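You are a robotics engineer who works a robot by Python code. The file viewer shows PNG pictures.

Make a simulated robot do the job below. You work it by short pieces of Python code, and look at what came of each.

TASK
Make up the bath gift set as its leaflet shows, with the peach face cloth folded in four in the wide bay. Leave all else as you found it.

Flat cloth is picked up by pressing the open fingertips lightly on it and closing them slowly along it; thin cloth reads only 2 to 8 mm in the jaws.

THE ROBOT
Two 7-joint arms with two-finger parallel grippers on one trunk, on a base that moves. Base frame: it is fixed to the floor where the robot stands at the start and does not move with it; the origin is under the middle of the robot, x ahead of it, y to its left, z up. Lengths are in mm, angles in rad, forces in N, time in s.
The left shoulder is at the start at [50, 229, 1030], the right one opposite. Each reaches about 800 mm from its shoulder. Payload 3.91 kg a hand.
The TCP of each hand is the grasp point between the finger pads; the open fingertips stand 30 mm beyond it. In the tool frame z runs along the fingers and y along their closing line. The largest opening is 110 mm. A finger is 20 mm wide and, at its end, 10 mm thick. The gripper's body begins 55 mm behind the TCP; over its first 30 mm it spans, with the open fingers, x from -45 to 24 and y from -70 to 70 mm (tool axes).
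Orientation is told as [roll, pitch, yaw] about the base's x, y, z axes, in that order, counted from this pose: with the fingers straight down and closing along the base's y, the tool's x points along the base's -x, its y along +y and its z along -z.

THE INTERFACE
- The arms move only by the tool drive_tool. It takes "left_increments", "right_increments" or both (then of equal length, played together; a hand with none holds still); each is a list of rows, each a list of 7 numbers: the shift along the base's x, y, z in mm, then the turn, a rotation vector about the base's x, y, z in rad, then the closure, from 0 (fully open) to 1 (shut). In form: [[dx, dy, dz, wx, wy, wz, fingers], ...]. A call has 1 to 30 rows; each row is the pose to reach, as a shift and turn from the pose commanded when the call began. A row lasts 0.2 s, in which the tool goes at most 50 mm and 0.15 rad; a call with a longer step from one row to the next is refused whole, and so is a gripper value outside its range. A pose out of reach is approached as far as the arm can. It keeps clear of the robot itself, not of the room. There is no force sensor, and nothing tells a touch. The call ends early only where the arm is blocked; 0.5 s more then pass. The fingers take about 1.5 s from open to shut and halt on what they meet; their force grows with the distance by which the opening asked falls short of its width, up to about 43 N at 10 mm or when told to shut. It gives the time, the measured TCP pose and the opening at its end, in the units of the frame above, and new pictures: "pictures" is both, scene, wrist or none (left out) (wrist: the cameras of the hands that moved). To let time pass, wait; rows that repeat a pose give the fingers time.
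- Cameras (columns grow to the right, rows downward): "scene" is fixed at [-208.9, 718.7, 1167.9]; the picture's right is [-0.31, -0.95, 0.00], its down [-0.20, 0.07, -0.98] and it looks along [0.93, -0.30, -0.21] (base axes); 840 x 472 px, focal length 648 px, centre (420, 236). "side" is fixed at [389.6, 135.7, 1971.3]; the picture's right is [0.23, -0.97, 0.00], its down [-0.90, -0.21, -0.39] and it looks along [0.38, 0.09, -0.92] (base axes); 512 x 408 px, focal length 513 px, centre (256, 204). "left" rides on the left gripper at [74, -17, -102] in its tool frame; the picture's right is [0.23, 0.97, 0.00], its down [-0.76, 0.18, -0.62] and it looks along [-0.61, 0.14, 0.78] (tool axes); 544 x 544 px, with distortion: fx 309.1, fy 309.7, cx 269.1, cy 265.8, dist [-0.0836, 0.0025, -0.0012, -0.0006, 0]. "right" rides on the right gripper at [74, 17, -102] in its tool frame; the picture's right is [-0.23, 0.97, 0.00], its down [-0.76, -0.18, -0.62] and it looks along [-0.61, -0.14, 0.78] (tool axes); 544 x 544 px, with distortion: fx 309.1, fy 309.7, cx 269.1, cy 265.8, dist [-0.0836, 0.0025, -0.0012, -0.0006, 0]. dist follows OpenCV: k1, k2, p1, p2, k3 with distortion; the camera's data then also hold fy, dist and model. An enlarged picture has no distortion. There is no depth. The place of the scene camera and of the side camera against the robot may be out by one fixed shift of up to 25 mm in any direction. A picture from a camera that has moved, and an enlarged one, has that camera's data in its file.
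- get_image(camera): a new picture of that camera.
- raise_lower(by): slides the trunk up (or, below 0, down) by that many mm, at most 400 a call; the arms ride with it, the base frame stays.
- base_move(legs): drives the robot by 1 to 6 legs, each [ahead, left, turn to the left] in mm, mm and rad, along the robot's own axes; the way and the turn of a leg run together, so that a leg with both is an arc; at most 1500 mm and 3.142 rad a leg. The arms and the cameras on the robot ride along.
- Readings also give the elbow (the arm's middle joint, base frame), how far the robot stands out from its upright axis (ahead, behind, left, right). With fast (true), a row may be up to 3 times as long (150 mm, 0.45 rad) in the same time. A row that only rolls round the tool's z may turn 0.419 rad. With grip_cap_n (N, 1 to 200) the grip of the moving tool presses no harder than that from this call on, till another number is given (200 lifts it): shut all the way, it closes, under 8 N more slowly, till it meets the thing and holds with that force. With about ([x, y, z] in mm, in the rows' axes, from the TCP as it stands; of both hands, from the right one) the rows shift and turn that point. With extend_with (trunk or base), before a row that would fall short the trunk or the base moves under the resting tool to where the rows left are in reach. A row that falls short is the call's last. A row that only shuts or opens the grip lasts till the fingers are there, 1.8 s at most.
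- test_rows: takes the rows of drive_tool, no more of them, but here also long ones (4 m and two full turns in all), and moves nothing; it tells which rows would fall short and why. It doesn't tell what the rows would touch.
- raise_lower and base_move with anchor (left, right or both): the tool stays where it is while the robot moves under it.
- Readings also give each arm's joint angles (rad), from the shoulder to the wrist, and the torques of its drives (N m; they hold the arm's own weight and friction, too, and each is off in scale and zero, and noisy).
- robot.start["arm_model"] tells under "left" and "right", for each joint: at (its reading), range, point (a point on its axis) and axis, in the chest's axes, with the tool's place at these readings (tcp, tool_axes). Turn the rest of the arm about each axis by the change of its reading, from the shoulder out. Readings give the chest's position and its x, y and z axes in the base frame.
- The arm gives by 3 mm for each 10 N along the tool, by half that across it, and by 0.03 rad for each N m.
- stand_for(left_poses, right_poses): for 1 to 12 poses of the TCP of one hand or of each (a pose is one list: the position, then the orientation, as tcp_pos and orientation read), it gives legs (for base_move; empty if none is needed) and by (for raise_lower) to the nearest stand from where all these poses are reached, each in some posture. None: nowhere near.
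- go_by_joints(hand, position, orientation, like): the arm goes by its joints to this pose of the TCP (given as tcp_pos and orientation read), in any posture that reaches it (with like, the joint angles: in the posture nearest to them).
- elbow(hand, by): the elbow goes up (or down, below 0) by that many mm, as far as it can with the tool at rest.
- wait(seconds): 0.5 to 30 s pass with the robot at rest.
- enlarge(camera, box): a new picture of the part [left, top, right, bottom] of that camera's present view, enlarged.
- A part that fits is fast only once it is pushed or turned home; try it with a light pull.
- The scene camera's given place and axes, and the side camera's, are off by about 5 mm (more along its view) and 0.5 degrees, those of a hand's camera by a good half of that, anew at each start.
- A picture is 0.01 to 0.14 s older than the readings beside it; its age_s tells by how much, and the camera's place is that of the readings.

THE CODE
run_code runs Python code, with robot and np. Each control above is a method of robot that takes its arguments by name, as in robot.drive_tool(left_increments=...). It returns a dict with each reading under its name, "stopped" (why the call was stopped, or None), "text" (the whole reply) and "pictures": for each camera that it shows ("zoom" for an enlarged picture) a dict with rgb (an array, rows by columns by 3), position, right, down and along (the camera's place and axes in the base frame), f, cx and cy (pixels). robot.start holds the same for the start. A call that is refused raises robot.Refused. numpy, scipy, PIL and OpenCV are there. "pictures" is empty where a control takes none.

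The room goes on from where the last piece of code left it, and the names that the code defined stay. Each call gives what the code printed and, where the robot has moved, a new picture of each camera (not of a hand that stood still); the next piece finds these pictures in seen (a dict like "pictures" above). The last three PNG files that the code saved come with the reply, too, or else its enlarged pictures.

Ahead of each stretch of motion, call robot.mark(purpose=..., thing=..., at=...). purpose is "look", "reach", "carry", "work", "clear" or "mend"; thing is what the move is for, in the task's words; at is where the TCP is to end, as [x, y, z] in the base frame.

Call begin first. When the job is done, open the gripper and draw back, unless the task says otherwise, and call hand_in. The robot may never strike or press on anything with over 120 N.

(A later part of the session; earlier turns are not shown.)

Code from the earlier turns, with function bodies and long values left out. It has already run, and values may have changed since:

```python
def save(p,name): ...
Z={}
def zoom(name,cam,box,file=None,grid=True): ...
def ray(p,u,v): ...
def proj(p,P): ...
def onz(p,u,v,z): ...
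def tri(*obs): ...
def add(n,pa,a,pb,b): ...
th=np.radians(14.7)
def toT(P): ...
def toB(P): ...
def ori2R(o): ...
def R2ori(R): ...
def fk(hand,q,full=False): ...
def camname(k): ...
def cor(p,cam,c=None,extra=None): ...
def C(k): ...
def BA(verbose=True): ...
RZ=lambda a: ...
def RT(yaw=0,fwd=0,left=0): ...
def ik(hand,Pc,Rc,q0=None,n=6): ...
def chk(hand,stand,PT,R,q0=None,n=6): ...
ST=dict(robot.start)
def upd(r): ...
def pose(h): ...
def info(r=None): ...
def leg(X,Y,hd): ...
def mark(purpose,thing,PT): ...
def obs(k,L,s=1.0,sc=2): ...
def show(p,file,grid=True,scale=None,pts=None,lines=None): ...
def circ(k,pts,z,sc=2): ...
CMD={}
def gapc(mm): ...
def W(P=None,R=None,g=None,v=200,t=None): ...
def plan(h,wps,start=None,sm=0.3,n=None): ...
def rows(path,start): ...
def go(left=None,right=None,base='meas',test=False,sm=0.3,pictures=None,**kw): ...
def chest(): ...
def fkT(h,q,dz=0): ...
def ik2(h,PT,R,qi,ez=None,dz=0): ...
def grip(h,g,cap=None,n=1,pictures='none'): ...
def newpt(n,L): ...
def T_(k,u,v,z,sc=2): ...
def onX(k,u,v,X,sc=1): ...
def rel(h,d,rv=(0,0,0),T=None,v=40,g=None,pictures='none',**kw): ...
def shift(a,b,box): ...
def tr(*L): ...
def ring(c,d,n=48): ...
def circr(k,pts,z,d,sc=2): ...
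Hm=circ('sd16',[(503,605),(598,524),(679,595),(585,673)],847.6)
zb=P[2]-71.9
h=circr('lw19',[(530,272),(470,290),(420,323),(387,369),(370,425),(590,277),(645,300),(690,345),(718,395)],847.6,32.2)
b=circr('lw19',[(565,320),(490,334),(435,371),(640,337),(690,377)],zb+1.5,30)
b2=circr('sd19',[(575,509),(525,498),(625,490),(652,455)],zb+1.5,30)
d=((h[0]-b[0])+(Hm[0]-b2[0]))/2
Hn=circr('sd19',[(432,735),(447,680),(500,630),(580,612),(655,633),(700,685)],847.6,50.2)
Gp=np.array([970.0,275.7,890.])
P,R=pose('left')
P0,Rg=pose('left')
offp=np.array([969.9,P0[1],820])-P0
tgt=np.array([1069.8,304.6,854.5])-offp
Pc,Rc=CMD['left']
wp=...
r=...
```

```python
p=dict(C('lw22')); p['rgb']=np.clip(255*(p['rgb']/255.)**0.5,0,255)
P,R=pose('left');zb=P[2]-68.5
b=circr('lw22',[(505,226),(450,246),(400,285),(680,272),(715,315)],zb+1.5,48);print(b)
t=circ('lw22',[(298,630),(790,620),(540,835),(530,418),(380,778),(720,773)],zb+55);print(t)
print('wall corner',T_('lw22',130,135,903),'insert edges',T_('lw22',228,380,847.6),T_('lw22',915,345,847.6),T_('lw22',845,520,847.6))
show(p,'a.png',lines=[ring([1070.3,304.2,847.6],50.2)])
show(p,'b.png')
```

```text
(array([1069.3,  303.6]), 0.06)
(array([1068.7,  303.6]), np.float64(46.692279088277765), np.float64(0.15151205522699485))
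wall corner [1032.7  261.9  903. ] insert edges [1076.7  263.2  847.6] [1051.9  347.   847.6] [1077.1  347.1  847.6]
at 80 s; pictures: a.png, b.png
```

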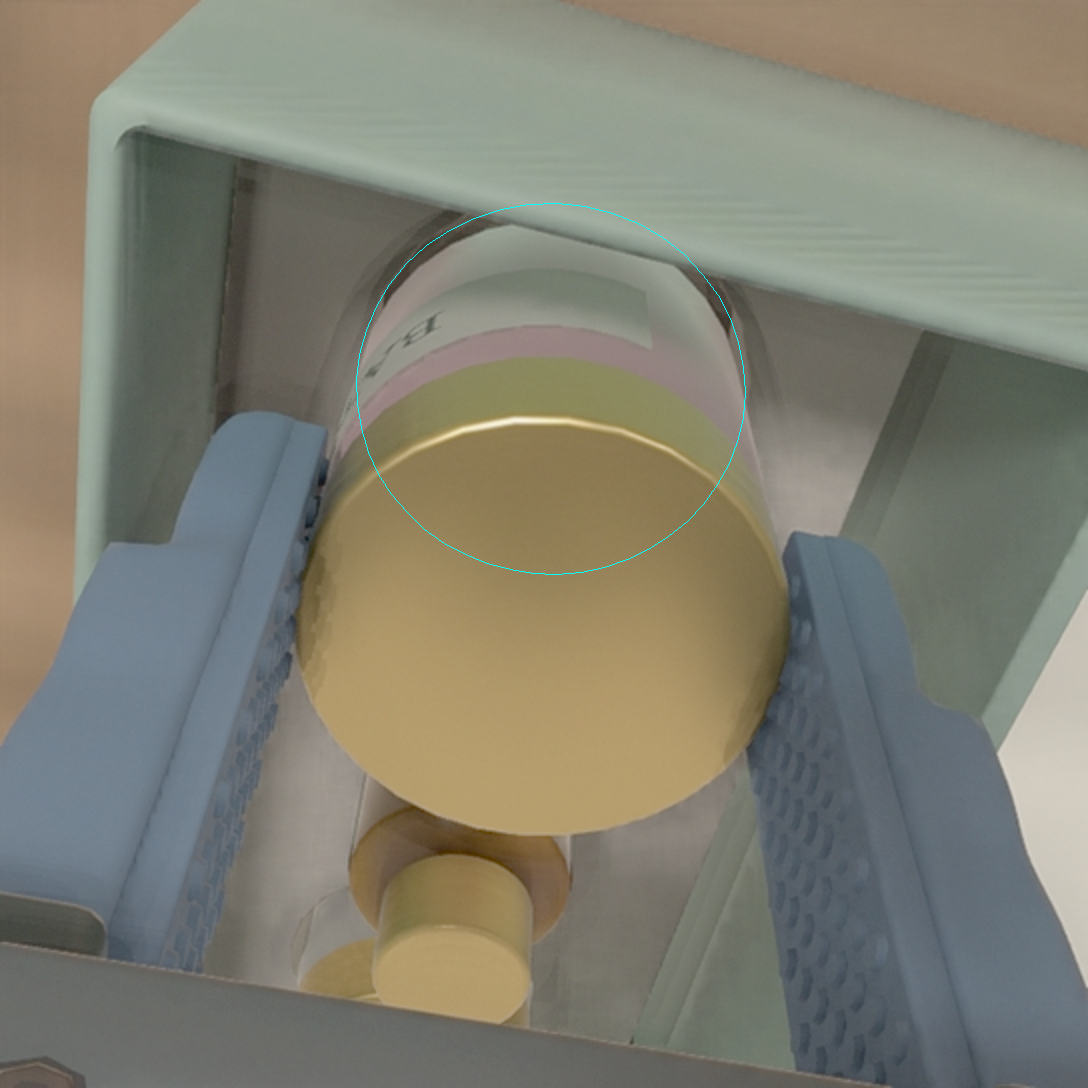

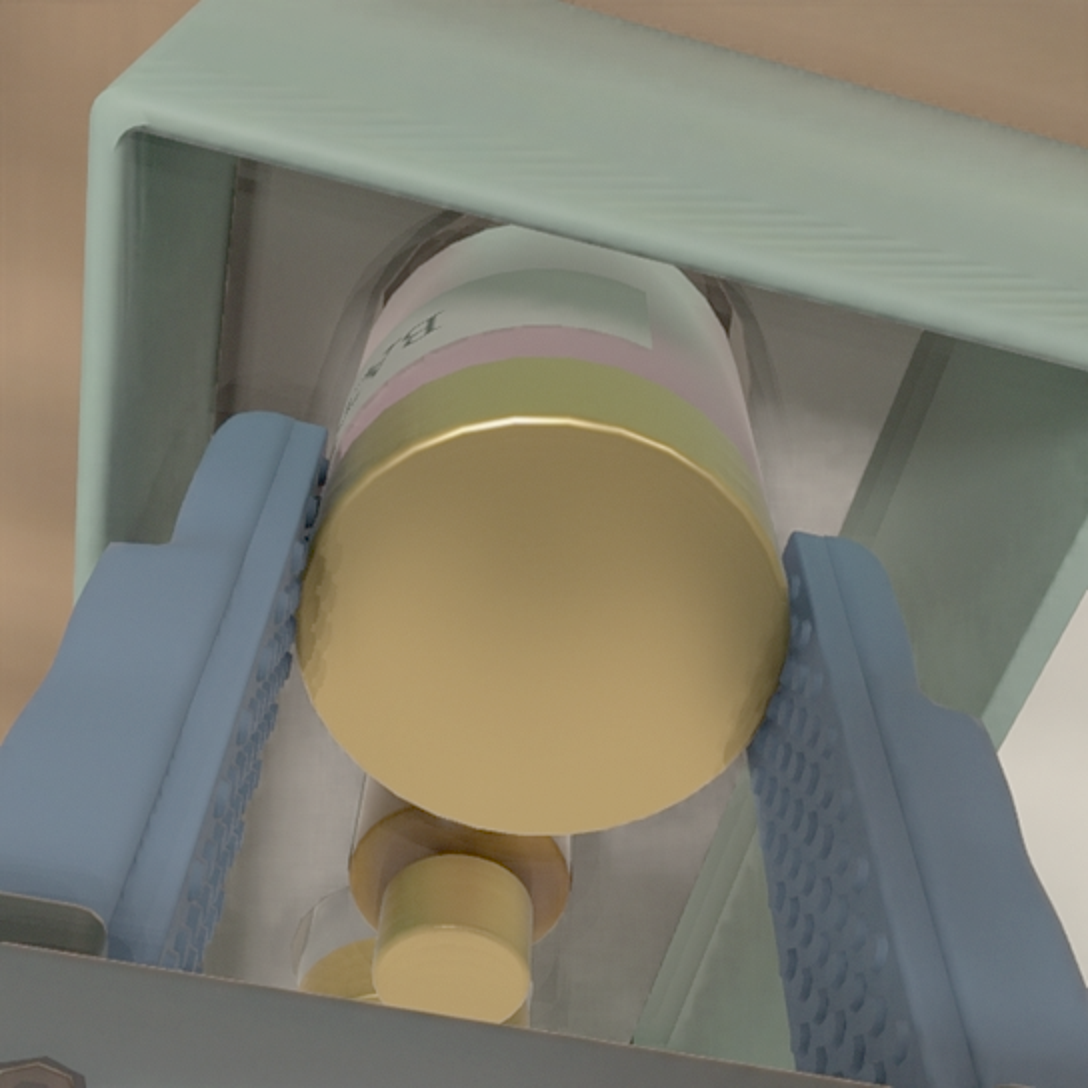

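```python
P,R=CMD['left']
r=go([W(P+[0.5,0.6,-2],t=0.3),W(P+[0.5,0.6,-13],v=25)],base='cmd',pictures='none');tq=np.array(ST['left_joint torques']);print(tq)
zoom('lw23','left',[150,100,380,330],'a.png')
print(shift(Z['lw22'],Z['lw23'],(170,190,370,250)))
```

```text
t 81.9 base T [403.  187.3] -58.6 chest z 1065.0 out [422.0, 295.0, 683.0, 526.0]
left [1070.8  305.2  909.8] z [0.003, 0.004, -1.0] yaw 0.03 gap 46.2 q [ 58. 112. -66.  92. 101. -84.  41.] elb [ 834.9  485.7 1124.8]
right [ 401.4 -249.8 1090.5] z [0.001, -0.0, -1.0] yaw -58.87 gap 109.9 q [ 125.   53.  -92.  108.  -61.  107. -120.] elb [ 117.7 -238.8 1183.2]
[ 1.5  7.1  5.9 -1.1  0.1  0.   0. ]
[0.14000000059604645, 0.009999999776482582]
at 82 s; pictures: scene, left, side, a.png
```

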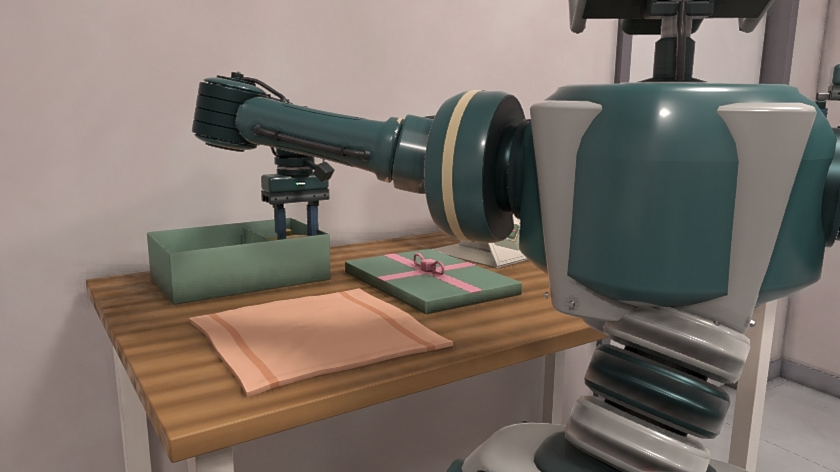

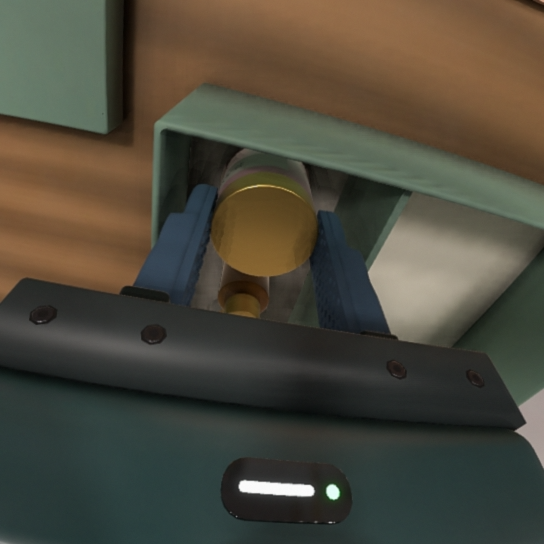

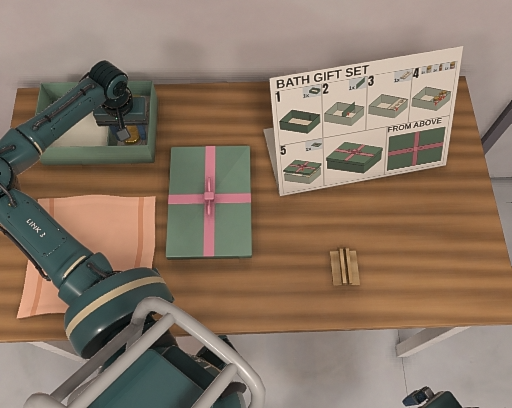

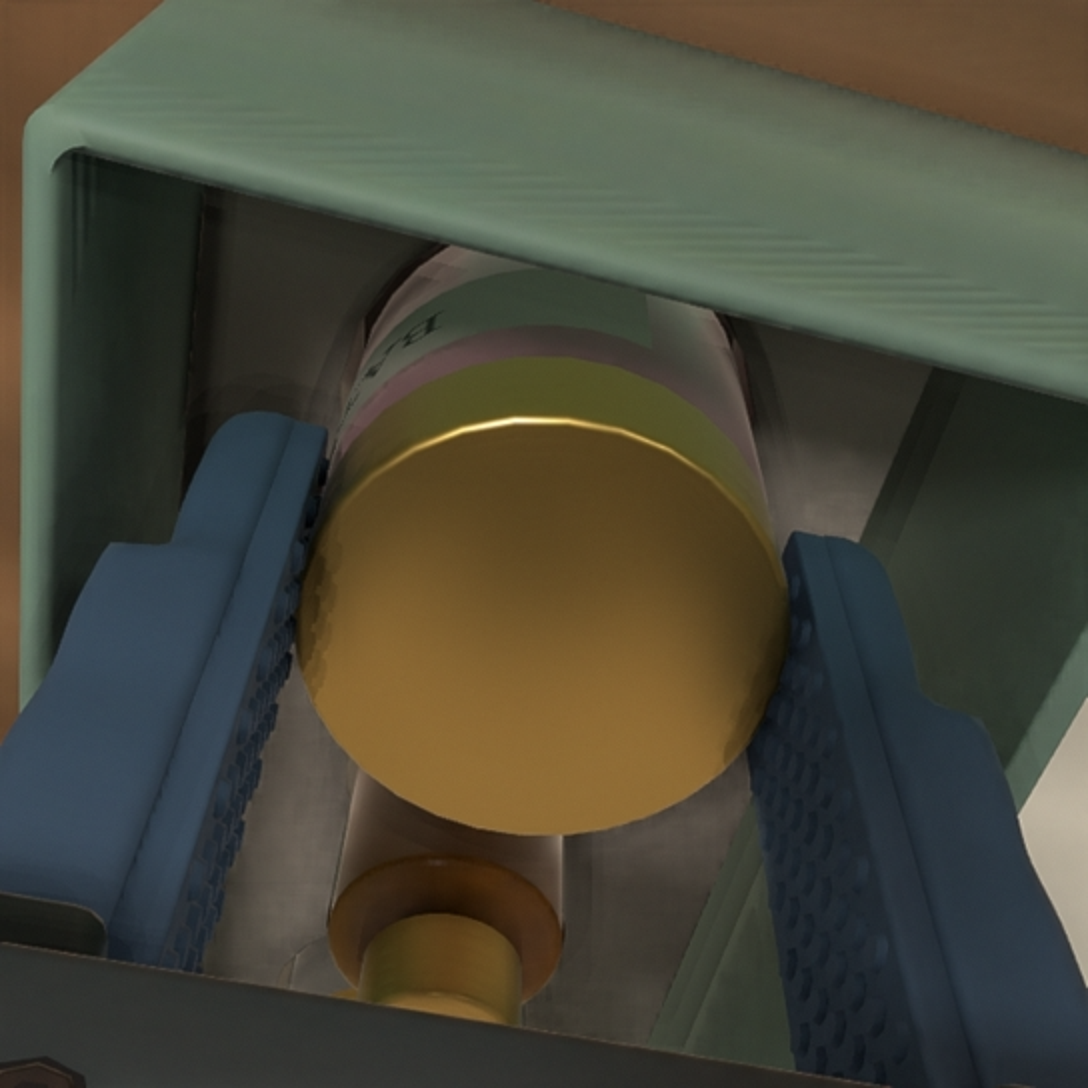

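```python
r=rel('left',[0,0.2,-19.5],v=30);print(ST['left_joint torques'])
mark('clear','pink jar',pose('left')[0]+[0,0,80])
grip('left',gapc(53))
r=rel('left',[0,0,85],v=140)
zoom('lw24','left',[130,60,400,330],'a.png')
zoom('sd24','side',[95,80,165,165],'b.png')
```

```text
t 83.1 base T [403.  187.3] -58.6 chest z 1065.2 out [421.0, 295.0, 683.0, 527.0]
left [1071.8  306.4  892.9] z [0.005, 0.004, -1.0] yaw 0.03 gap 46.2 q [ 58. 112. -68.  93. 101. -81.  41.] elb [ 833.   483.6 1123.4]
right [ 400.8 -250.  1090.5] z [0.001, -0.0, -1.0] yaw -58.87 gap 109.9 q [ 125.   53.  -92.  108.  -61.  107. -120.] elb [ 117.7 -238.8 1183.2]
[0.19, 5.31, 4.36, -0.87, 0.12, -0.02, 0.02]
left gap 52.5 None
t 85.5 base T [403.  187.3] -58.6 chest z 1064.9 out [422.0, 295.0, 684.0, 526.0]
left [1072.2  306.5  973.9] z [0.005, 0.004, -1.0] yaw 0.03 gap 52.5 q [ 60. 112. -55.  90. 101. -97.  41.] elb [ 833.1  485.8 1126.9]
right [ 401.3 -249.8 1090.5] z [0.001, -0.0, -1.0] yaw -58.87 gap 109.9 q [ 125.   53.  -92.  108.  -61.  107. -120.] elb [ 117.7 -238.8 1183.2]
at 85 s; pictures: scene, left, side, a.png, b.png
```

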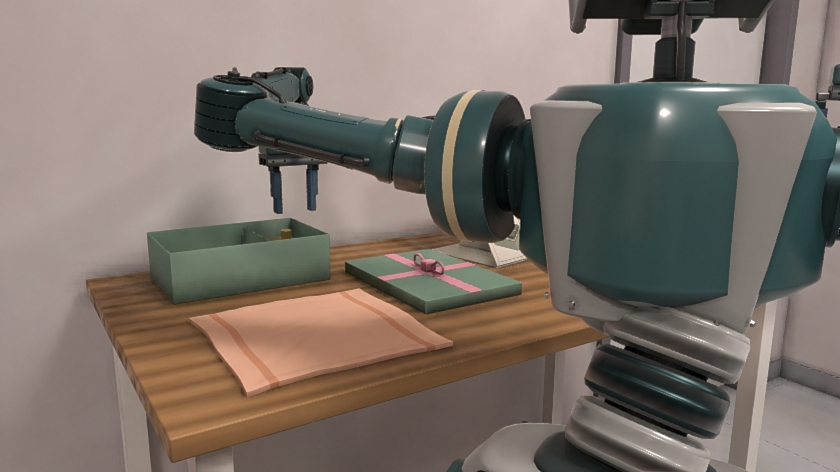

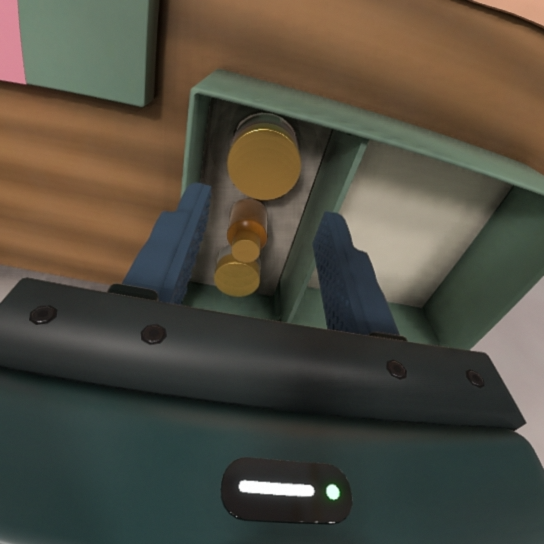

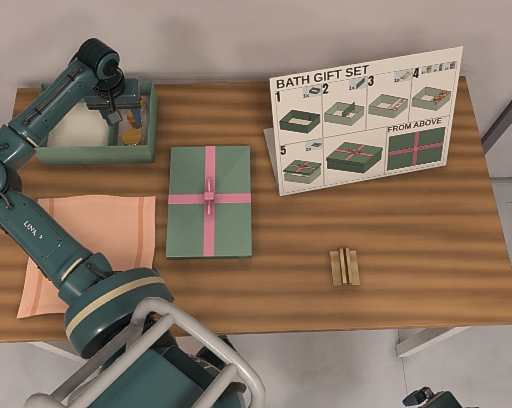

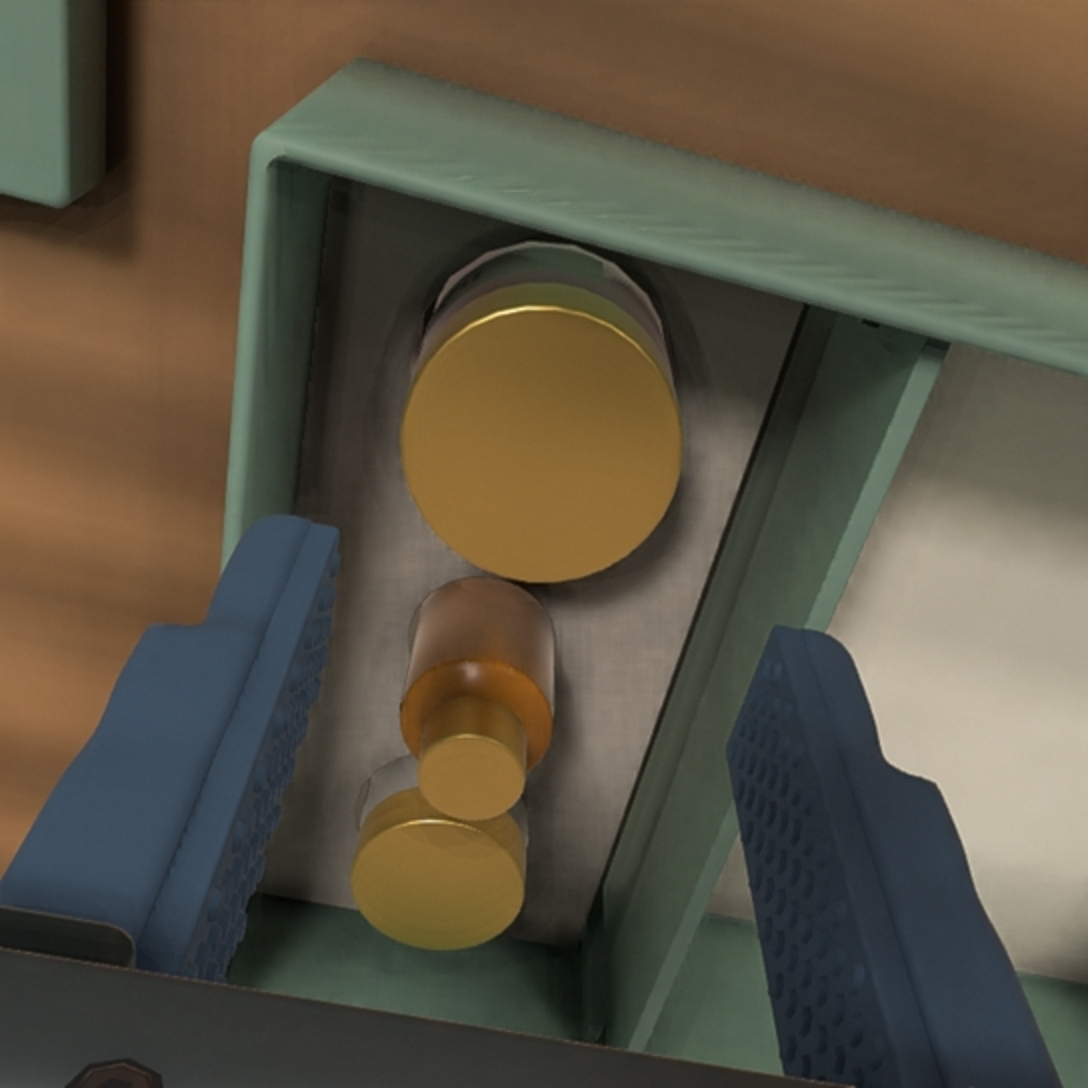

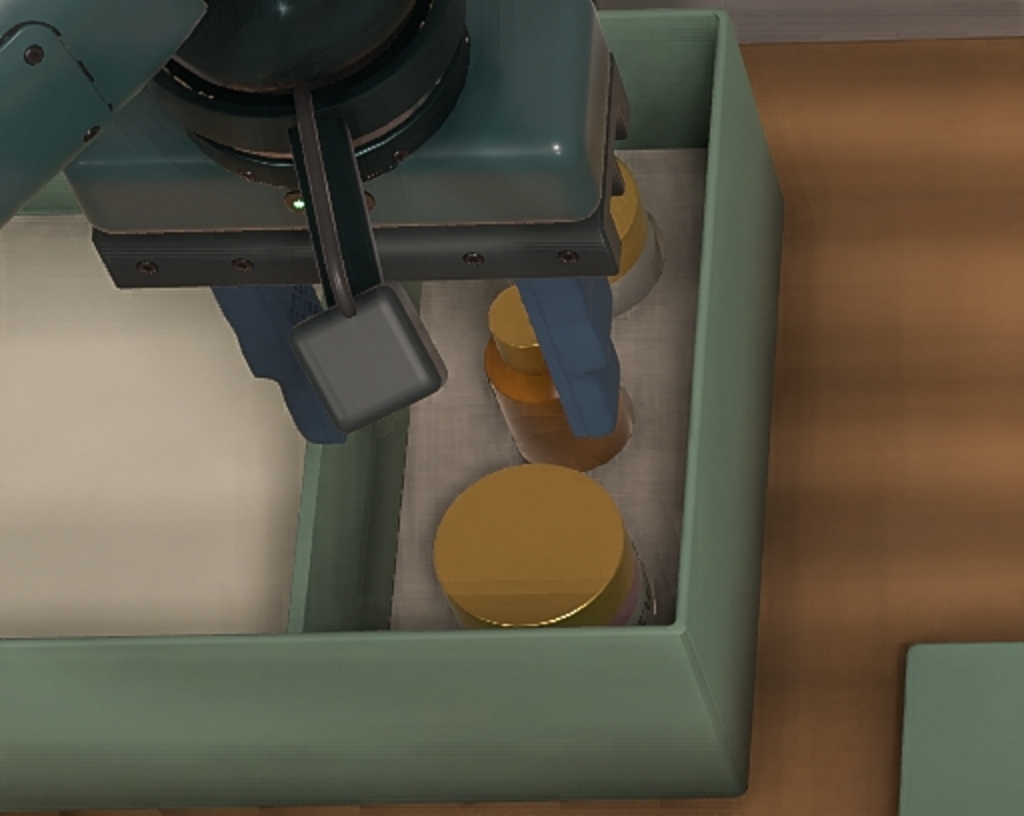

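```python
S=robot.start['pictures']
print('leg foot',toT(onz(cor(S['left'],'left'),360,128,0)),toT(onz(cor(S['side'],'side'),102,362,0)))
o,d=ray(C('lw_cloth'),735/2,392/2);o2,d2=ray(C('lw_cloth'),812/2,390/2);o3,d3=ray(C('lw_cloth'),650/2,392/2)
for X in (650,): print([toT(o_)+toT(d_)*(X-toT(o_)[0])/toT(d_)[0] for o_,d_ in((o,d),(o2,d2))])
# knee: mirror the right hand camera's ray about the robot's middle plane
c0=np.array([340.9,284.3,0]);Rb=RZ(th+np.radians(-58.6))
o,d=ray(cor(Z['t4'],'right'),265,114);o=Rb.T@(o-c0)*[1,-1,1];d=Rb.T@d*[1,-1,1]
o2,d2=ray(cor(Z['t2'],'side'),359,235);o2=Rb.T@(o2-c0);d2=Rb.T@d2
for z in (400,500,600,700): print(z,o+d*(z-o[2])/d[2],o2+d2*(z-o2[2])/d2[2])
for n,q in dict(BL=(188,108),B=(520,83),BR=(855,93),R1=(852,300),R2=(845,420),FR=(805,765),F=(440,753),FL=(68,783),L2=(135,450),L1=(172,300)).items(): print(n,T_('sd_cloth',*q,826.4))
zoom('sc25','scene',[180,270,465,410],'a.png')
```

```text
leg foot [651.4 580.    0. ] [655.7 580.5   0. ]
[array([650. , 578.4, 732.3]), array([650. , 615.1, 731.8])]
400 [219.6 154.  400. ] [217.8 143.3 400. ]
500 [227.1 129.9 500. ] [213.3 129.9 500. ]
600 [234.6 105.8 600. ] [208.8 116.4 600. ]
700 [242.2  81.7 700. ] [204.3 103.  700. ]
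BL [938.2 532.6 826.4]
B [945.5 393.6 826.4]
BR [936.5 251.5 826.4]
R1 [843.1 248.4 826.4]
R2 [791.6 248.8 826.4]
FR [653.1 257.6 826.4]
F [662.1 398.3 826.4]
FL [655.  539.7 826.4]
L2 [787.8 533.2 826.4]
L1 [851.8 527.3 826.4]
at 85 s; pictures: a.png
```

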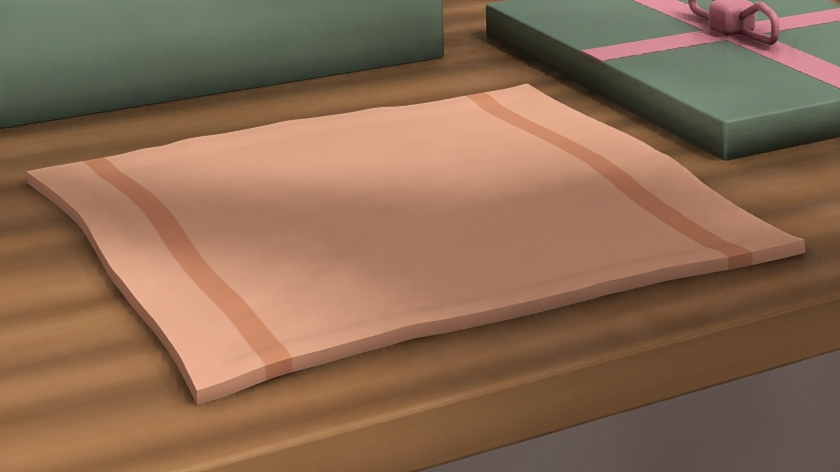

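```python
mark('reach','peach face cloth',[796,508,853])
wp=[W([990,360,975],RT(-30),gapc(66)),W([880,450,965],RT(-75))]
r=go(wp,base='cmd',test=True)
if 'every row' in r['text']:
    r=go(wp,base='cmd',pictures='none')
    # two legs: back off while starting to turn, then round to face the table
    x,y,h=ST['robot x, y, heading']
    L1=leg(345,255,-40)
    sv=ST['robot x, y, heading']; ST['robot x, y, heading']=[*toB([345,255,0])[:2],th+np.radians(-40)]
    L2=leg(340,392,0); ST['robot x, y, heading']=sv
    print(L1,L2)
    r=upd(robot.base_move(legs=[L1,L2],anchor='left'));info(r);CMD.clear()
```

```text
12 rows; left hand would fall short: row 11, 12 (row 11: joint 2, 6 at its end (1 is at the shoulder); short by 12.0 mm and 0.052 rad; another posture of the arm reaches the last pose; with extend_with the robot looks for a place from which the rows are in reach)
at 85 s; pictures: scene, side
```

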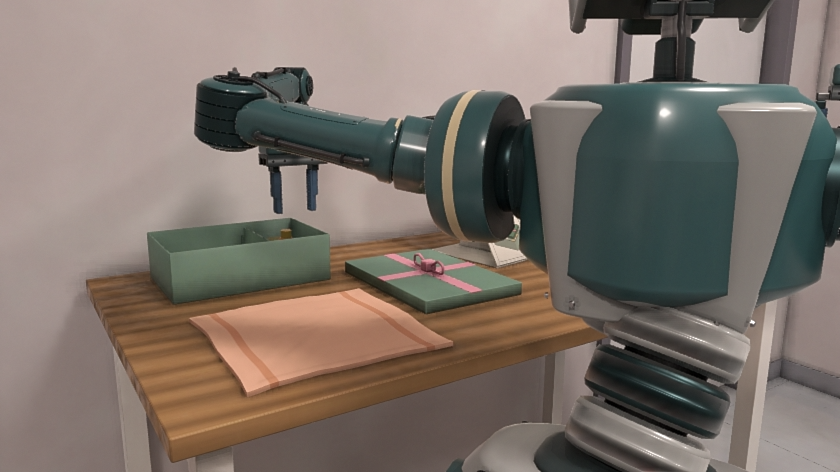

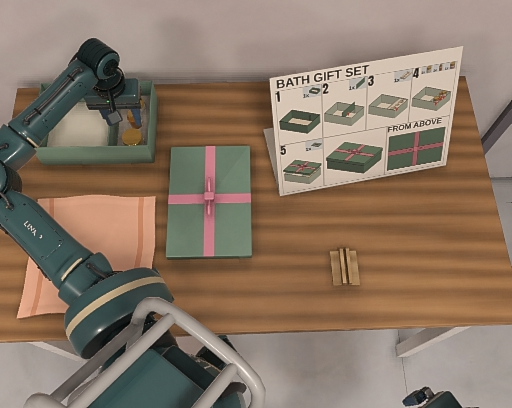

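```python
wp=[W([985,345,970],RT(-30),gapc(66)),W([915,385,925],RT(-70))]
r=go(wp,base='cmd',test=True)
if 'every row' in r['text']:
    r=go(wp,base='cmd',pictures='none')
    L1=leg(350,255,-40)
    sv=ST['robot x, y, heading']; ST['robot x, y, heading']=[*toB([350,255,0])[:2],th+np.radians(-40)]
    L2=leg(345,388,0); ST['robot x, y, heading']=sv
    print(L1,L2)
    r=upd(robot.base_move(legs=[L1,L2],anchor='left'));info(r);CMD.clear()
```

```text
11 rows; every row is in reach
t 88.0 base T [403.  187.3] -58.6 chest z 1064.1 out [422.0, 295.0, 601.0, 526.0]
left [915.1 385.5 923.5] z [0.006, -0.003, -1.0] yaw -69.87 gap 65.5 q [ 78. 144. -78. 125. 101. -88. -30.] elb [ 670.3  565.8 1118.2]
right [ 401.3 -249.8 1090.5] z [0.001, -0.0, -1.0] yaw -58.87 gap 109.9 q [ 125.   53.  -92.  108.  -61.  107. -120.] elb [ 116.7 -240.1 1179.8]
[-86.30439809720473, 3.965436164471278, 0.32543169924543464] [-51.22101081241719, 125.8083928171957, 0.6981317007977318]
t 97.1 base T [347.7 391.6] -0.5 chest z 1066.0 out [631.0, 295.0, 295.0, 526.0]
left [915.1 380.9 923.9] z [0.0, 0.002, -1.0] yaw -70.39 gap 65.5 q [  87.   -1.  -72.   49.   76. -102.  -22.] elb [ 705.6  589.  1057.5]
right [ 718.5  158.8 1090.1] z [0.002, -0.0, -1.0] yaw -0.49 gap 109.9 q [ 125.   53.  -92.  108.  -61.  107. -120.] elb [ 558.3  -78.  1183.2]
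at 97 s; pictures: scene, right, left, side
```

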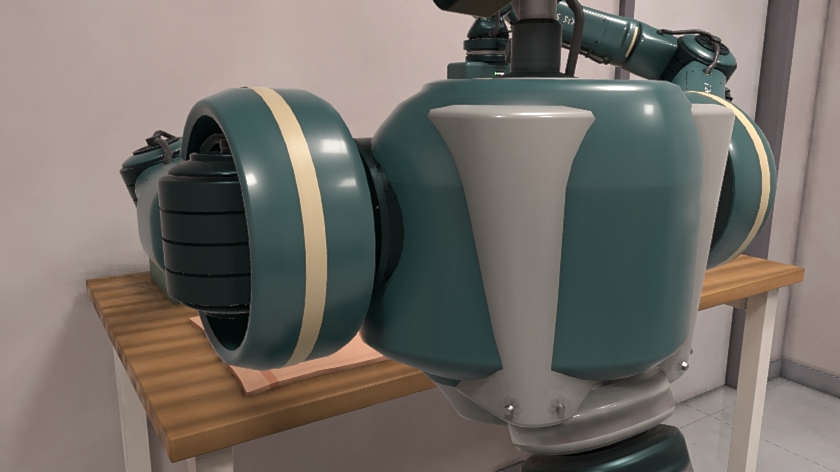

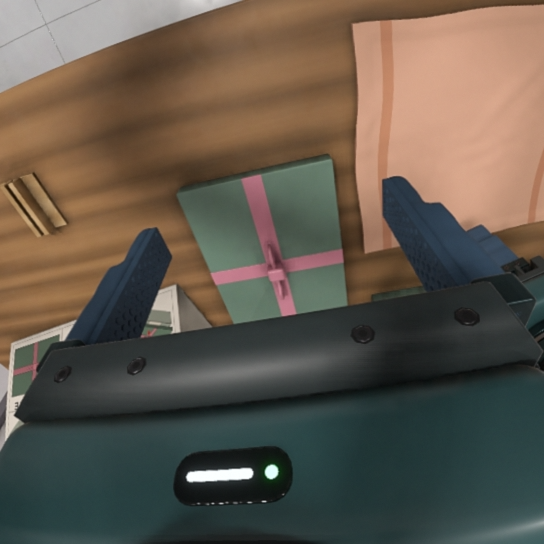

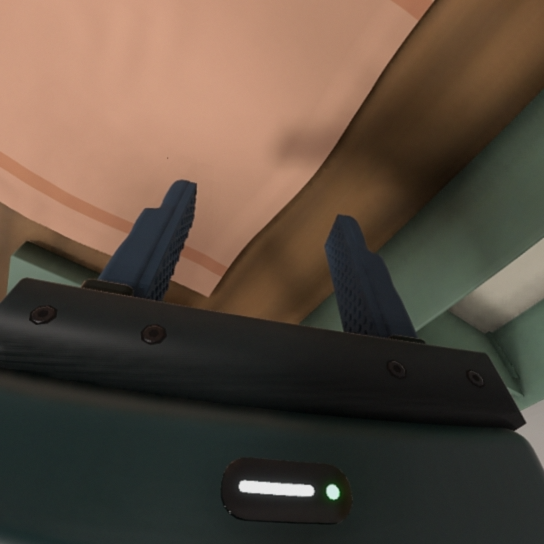

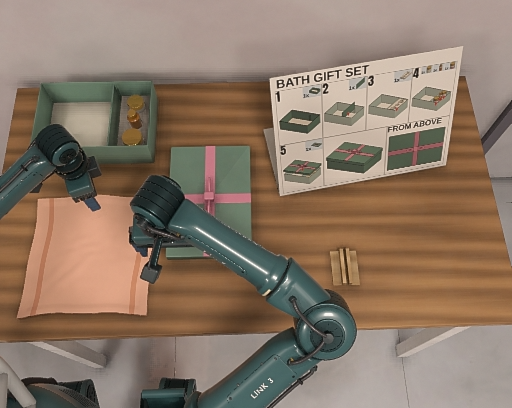

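```python
def tip(X,Y,z,R): # TCP for a fingertip centre position
    return np.array([X,Y,z],float)-30*(RZ(-th)@R)[:,2]
YL,YR=508,275; XL,XR=797,795.3
def both(seq):
    return ([W(tip(x+XL-796,YL,z,RT(-90,f)),RT(-90,f),g,v=v) for x,z,f,g,v in seq],[W(tip(x+XR-796,YR,z,RT(-90,f)),RT(-90,f),g,v=v) for x,z,f,g,v in seq])
L0=[W([830,480,915],RT(-90),gapc(66)),W([XL,YL,880],v=120)]
R0_=[W([780,255,950],RT(-80),gapc(66)),W([XR,YR,880],RT(-90),v=150)]
Ls,Rs=both([(796,823,0,None,100),(796,960,0,None,200),(930,960,15,None,200),(825,835,40,None,200),(780,880,40,None,200)])
r=go(L0+Ls,R0_+Rs,test=True)
```

```text
29 rows; every row is in reach
at 97 s; pictures: scene, side
```

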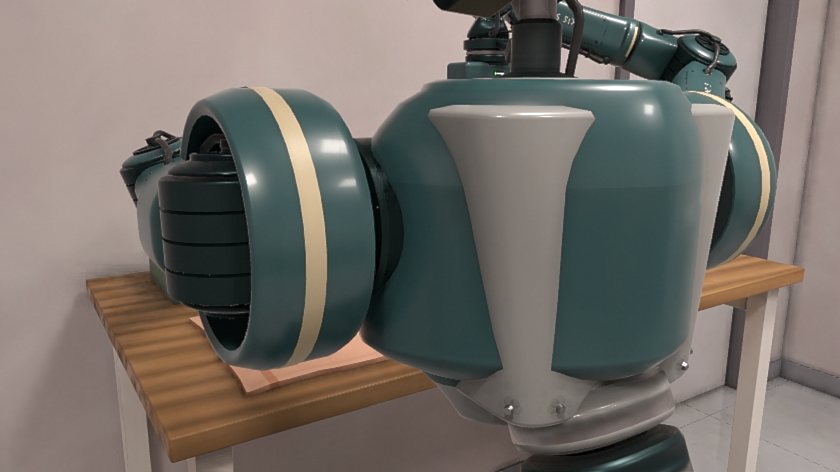

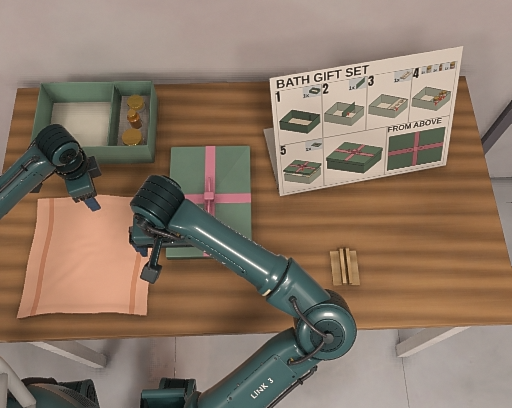

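```python
mark('reach','peach face cloth',[XL,YL,853])
L0=[W([815,495,905],RT(-90),gapc(66)),W([XL,YL,885],v=120),W([XL,YL,863],v=70)]
R0_=[W([785,262,930],RT(-90),gapc(66)),W([XR,YR,890],v=150),W([XR,YR,863],v=70)]
r=go(L0,R0_,pictures='none')
tq0={h:np.array(ST[h+'_joint torques']) for h in('left','right')};print(tq0)
```

```text
t 100.9 base T [347.8 391.7] -0.5 chest z 1065.5 out [508.0, 295.0, 451.0, 435.0]
left [797.3 509.4 863.5] z [-0.003, -0.002, -1.0] yaw -89.93 gap 65.5 q [  76.   34.  -74.  102.   80. -100.  -24.] elb [ 660.2  774.8 1004. ]
right [796.6 274.5 864. ] z [0.0, 0.0, -1.0] yaw -89.93 gap 66.2 q [ 107.   30. -114.  101.  -78.   73.  -24.] elb [ 661.4   19.7 1136.9]
{'left': array([12.7,  0.5,  6. ,  1. ,  0. , -0.1,  0. ]), 'right': array([11.7,  0.5,  6.2, -1.3, -0.1, -0.1,  0. ])}
at 101 s; pictures: scene, right, left, side
```

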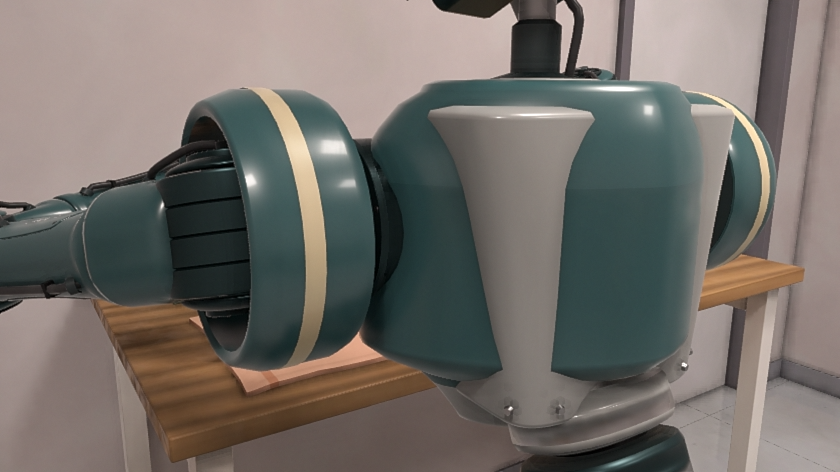

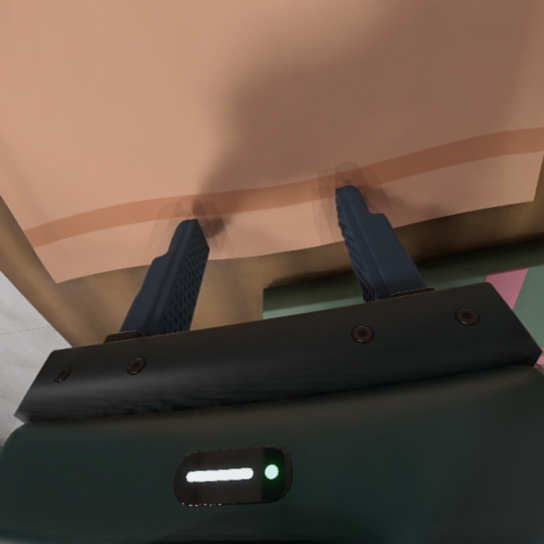

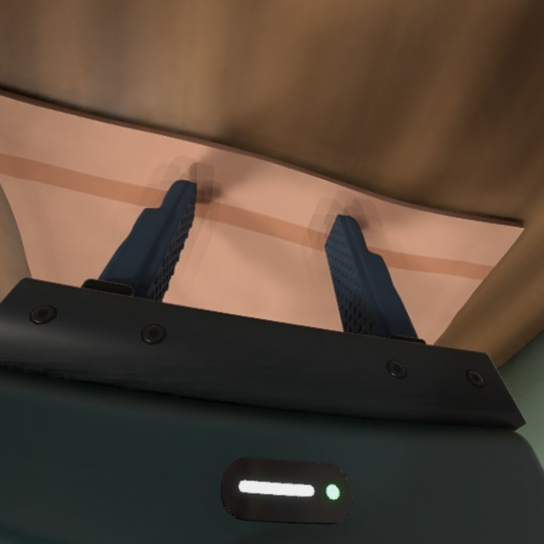

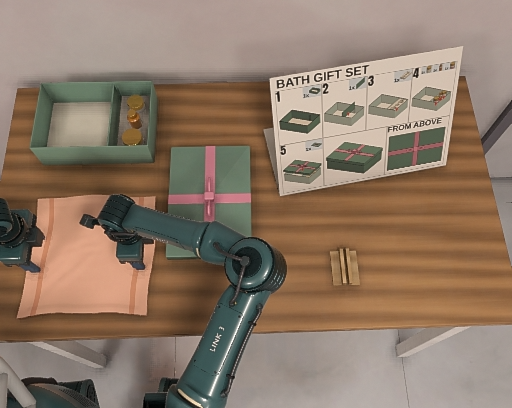

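```python
def rel2(dl,dr=None,g=None,v=40,T=None,**kw):
    dr=dl if dr is None else dr
    return go([W(CMD['left'][0]+np.array(dl,float),g=g,v=v,t=T)],[W(CMD['right'][0]+np.array(dr,float),g=g,v=v,t=T)],base='cmd',pictures='none',**kw)
def fz(h,t0):
    q=np.array(ST[h+'_joint angles']);p,R,P,AX=fk(h,q,True)
    J=np.array([np.cross(AX[i],p-P[i])/1000 for i in range(7)])
    F=np.linalg.lstsq(J,np.array(ST[h+'_joint torques'])-t0,rcond=None)[0]
    return RZ(-th)@chest()[1]@F
r=rel2([0,0,-11],[-0.5,0,-11.3],v=20)
for h in('left','right'): print(h,fz(h,tq0[h]),CMD[h][0])
```

```text
t 102.3 base T [347.7 391.7] -0.5 chest z 1065.6 out [508.0, 295.0, 451.0, 434.0]
left [797.3 508.3 853.6] z [0.002, -0.002, -1.0] yaw -89.76 gap 65.4 q [ 75.  34. -75. 102.  79. -99. -24.] elb [659.9 773.2 999.8]
right [796.7 273.8 853.6] z [0.002, 0.004, -1.0] yaw -89.93 gap 66.2 q [ 106.   30. -114.  101.  -79.   72.  -24.] elb [ 659.3   19.4 1134.6]
left [-0.1  0.5 -3.9] [797. 508. 852.]
right [-0.7 -1.6 -2.8] [794.8 275.  851.7]
at 102 s; pictures: scene, right, left, side
```

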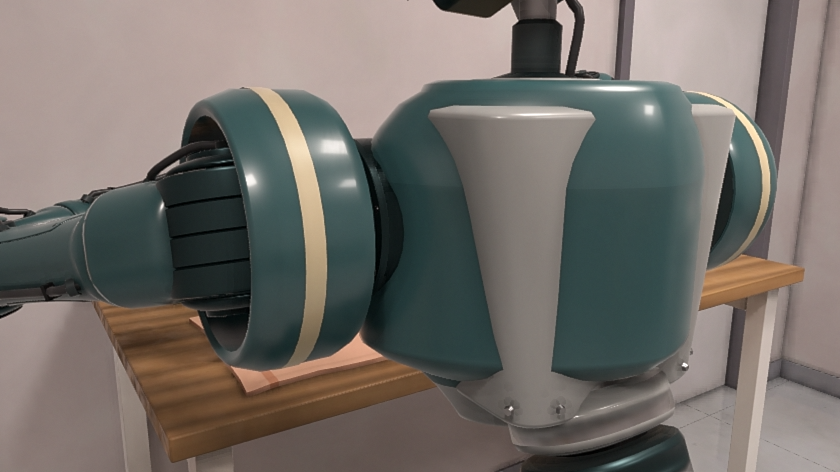

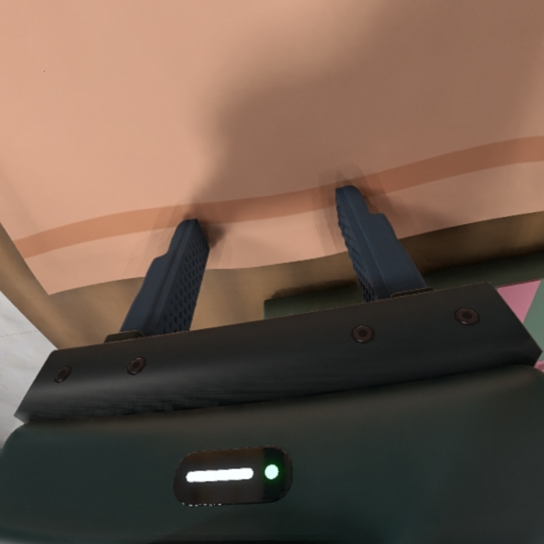

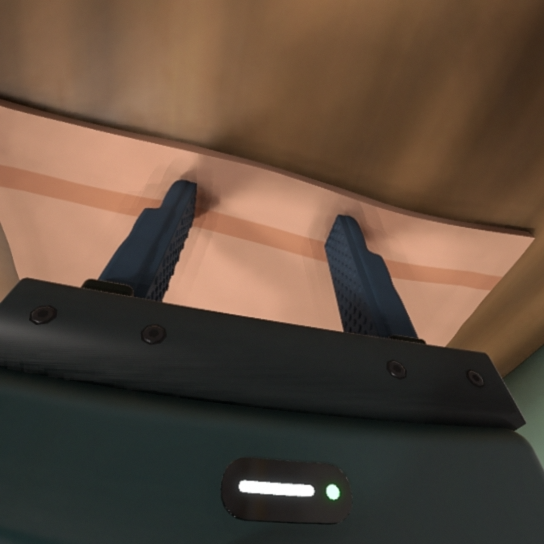

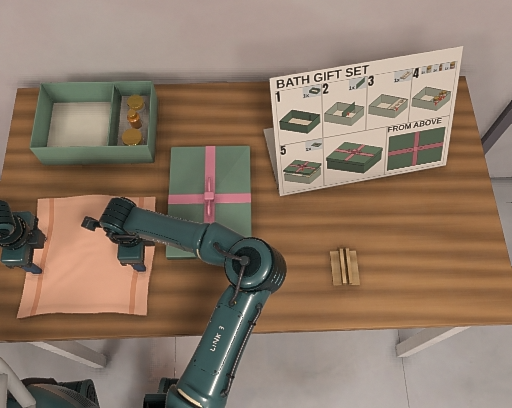

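```python
mark('work','peach face cloth',[XL,YL,853])
r=rel2([0,0,-0.5],g=gapc(28),T=1.6,grip_cap_n=25)
for h in('left','right'): print(h,fz(h,tq0[h]))
```

```text
t 115.7 base T [347.8 391.7] -0.5 chest z 1065.5 out [508.0, 295.0, 451.0, 433.0]
left [797.8 508.4 853.5] z [0.005, 0.001, -1.0] yaw -89.87 gap 27.3 q [ 75.  34. -75. 102.  79. -99. -24.] elb [658.5 770.  999.2]
right [795.3 275.3 853.9] z [-0.001, 0.0, -1.0] yaw -90.16 gap 27.2 q [ 106.   29. -114.  101.  -79.   72.  -23.] elb [ 659.3   21.1 1134.9]
left [-0.3 -0.1 -5.9]
right [ 0.3  0.4 -4.1]
at 116 s; pictures: scene, right, left, side
```

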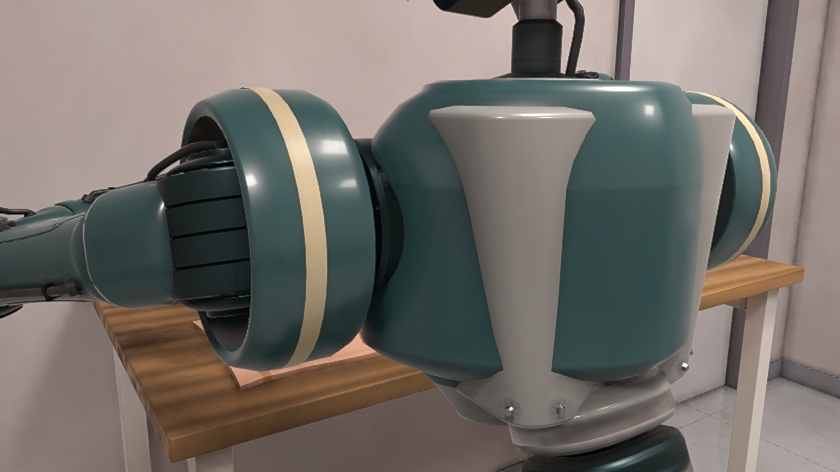

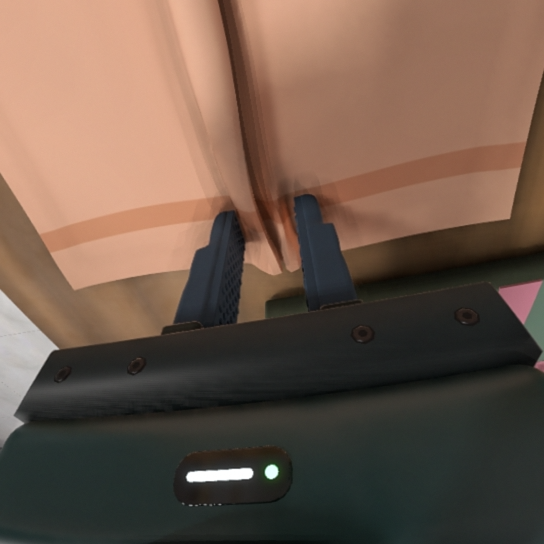

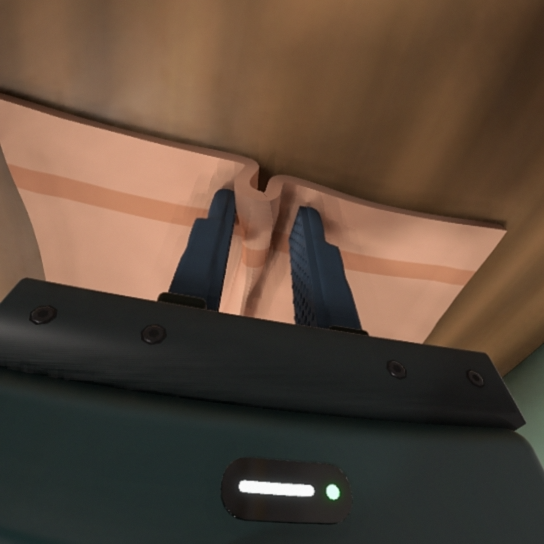

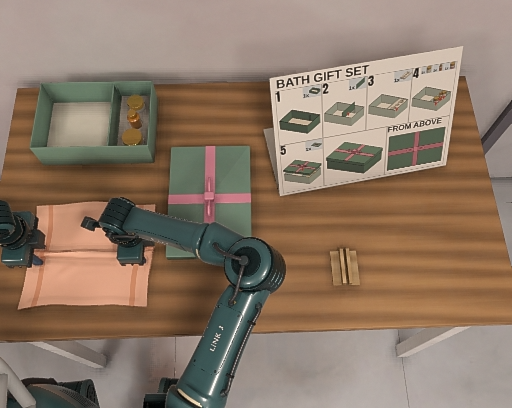

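```python
r=rel2([0,0,0],g=1.0,T=0.3,sm=0.1)
zoom('lw26','left',[170,130,370,330],'a.png');zoom('rw26','right',[170,130,370,330],'b.png');zoom('sd26','side',[0,185,175,325],'c.png')
```

```text
t 117.2 base T [347.7 391.7] -0.5 chest z 1063.8 out [508.0, 295.0, 451.0, 435.0]
left [797.8 507.9 853.7] z [0.007, -0.004, -1.0] yaw -90.04 gap 8.4 q [ 75.  34. -75. 102.  79. -99. -24.] elb [659.3 771.3 999.6]
right [795.3 275.2 854. ] z [0.006, 0.007, -1.0] yaw -89.76 gap 6.8 q [ 106.   30. -114.  101.  -79.   71.  -24.] elb [ 661.5   18.8 1132.4]
at 117 s; pictures: scene, right, left, side, a.png, b.png, c.png
```

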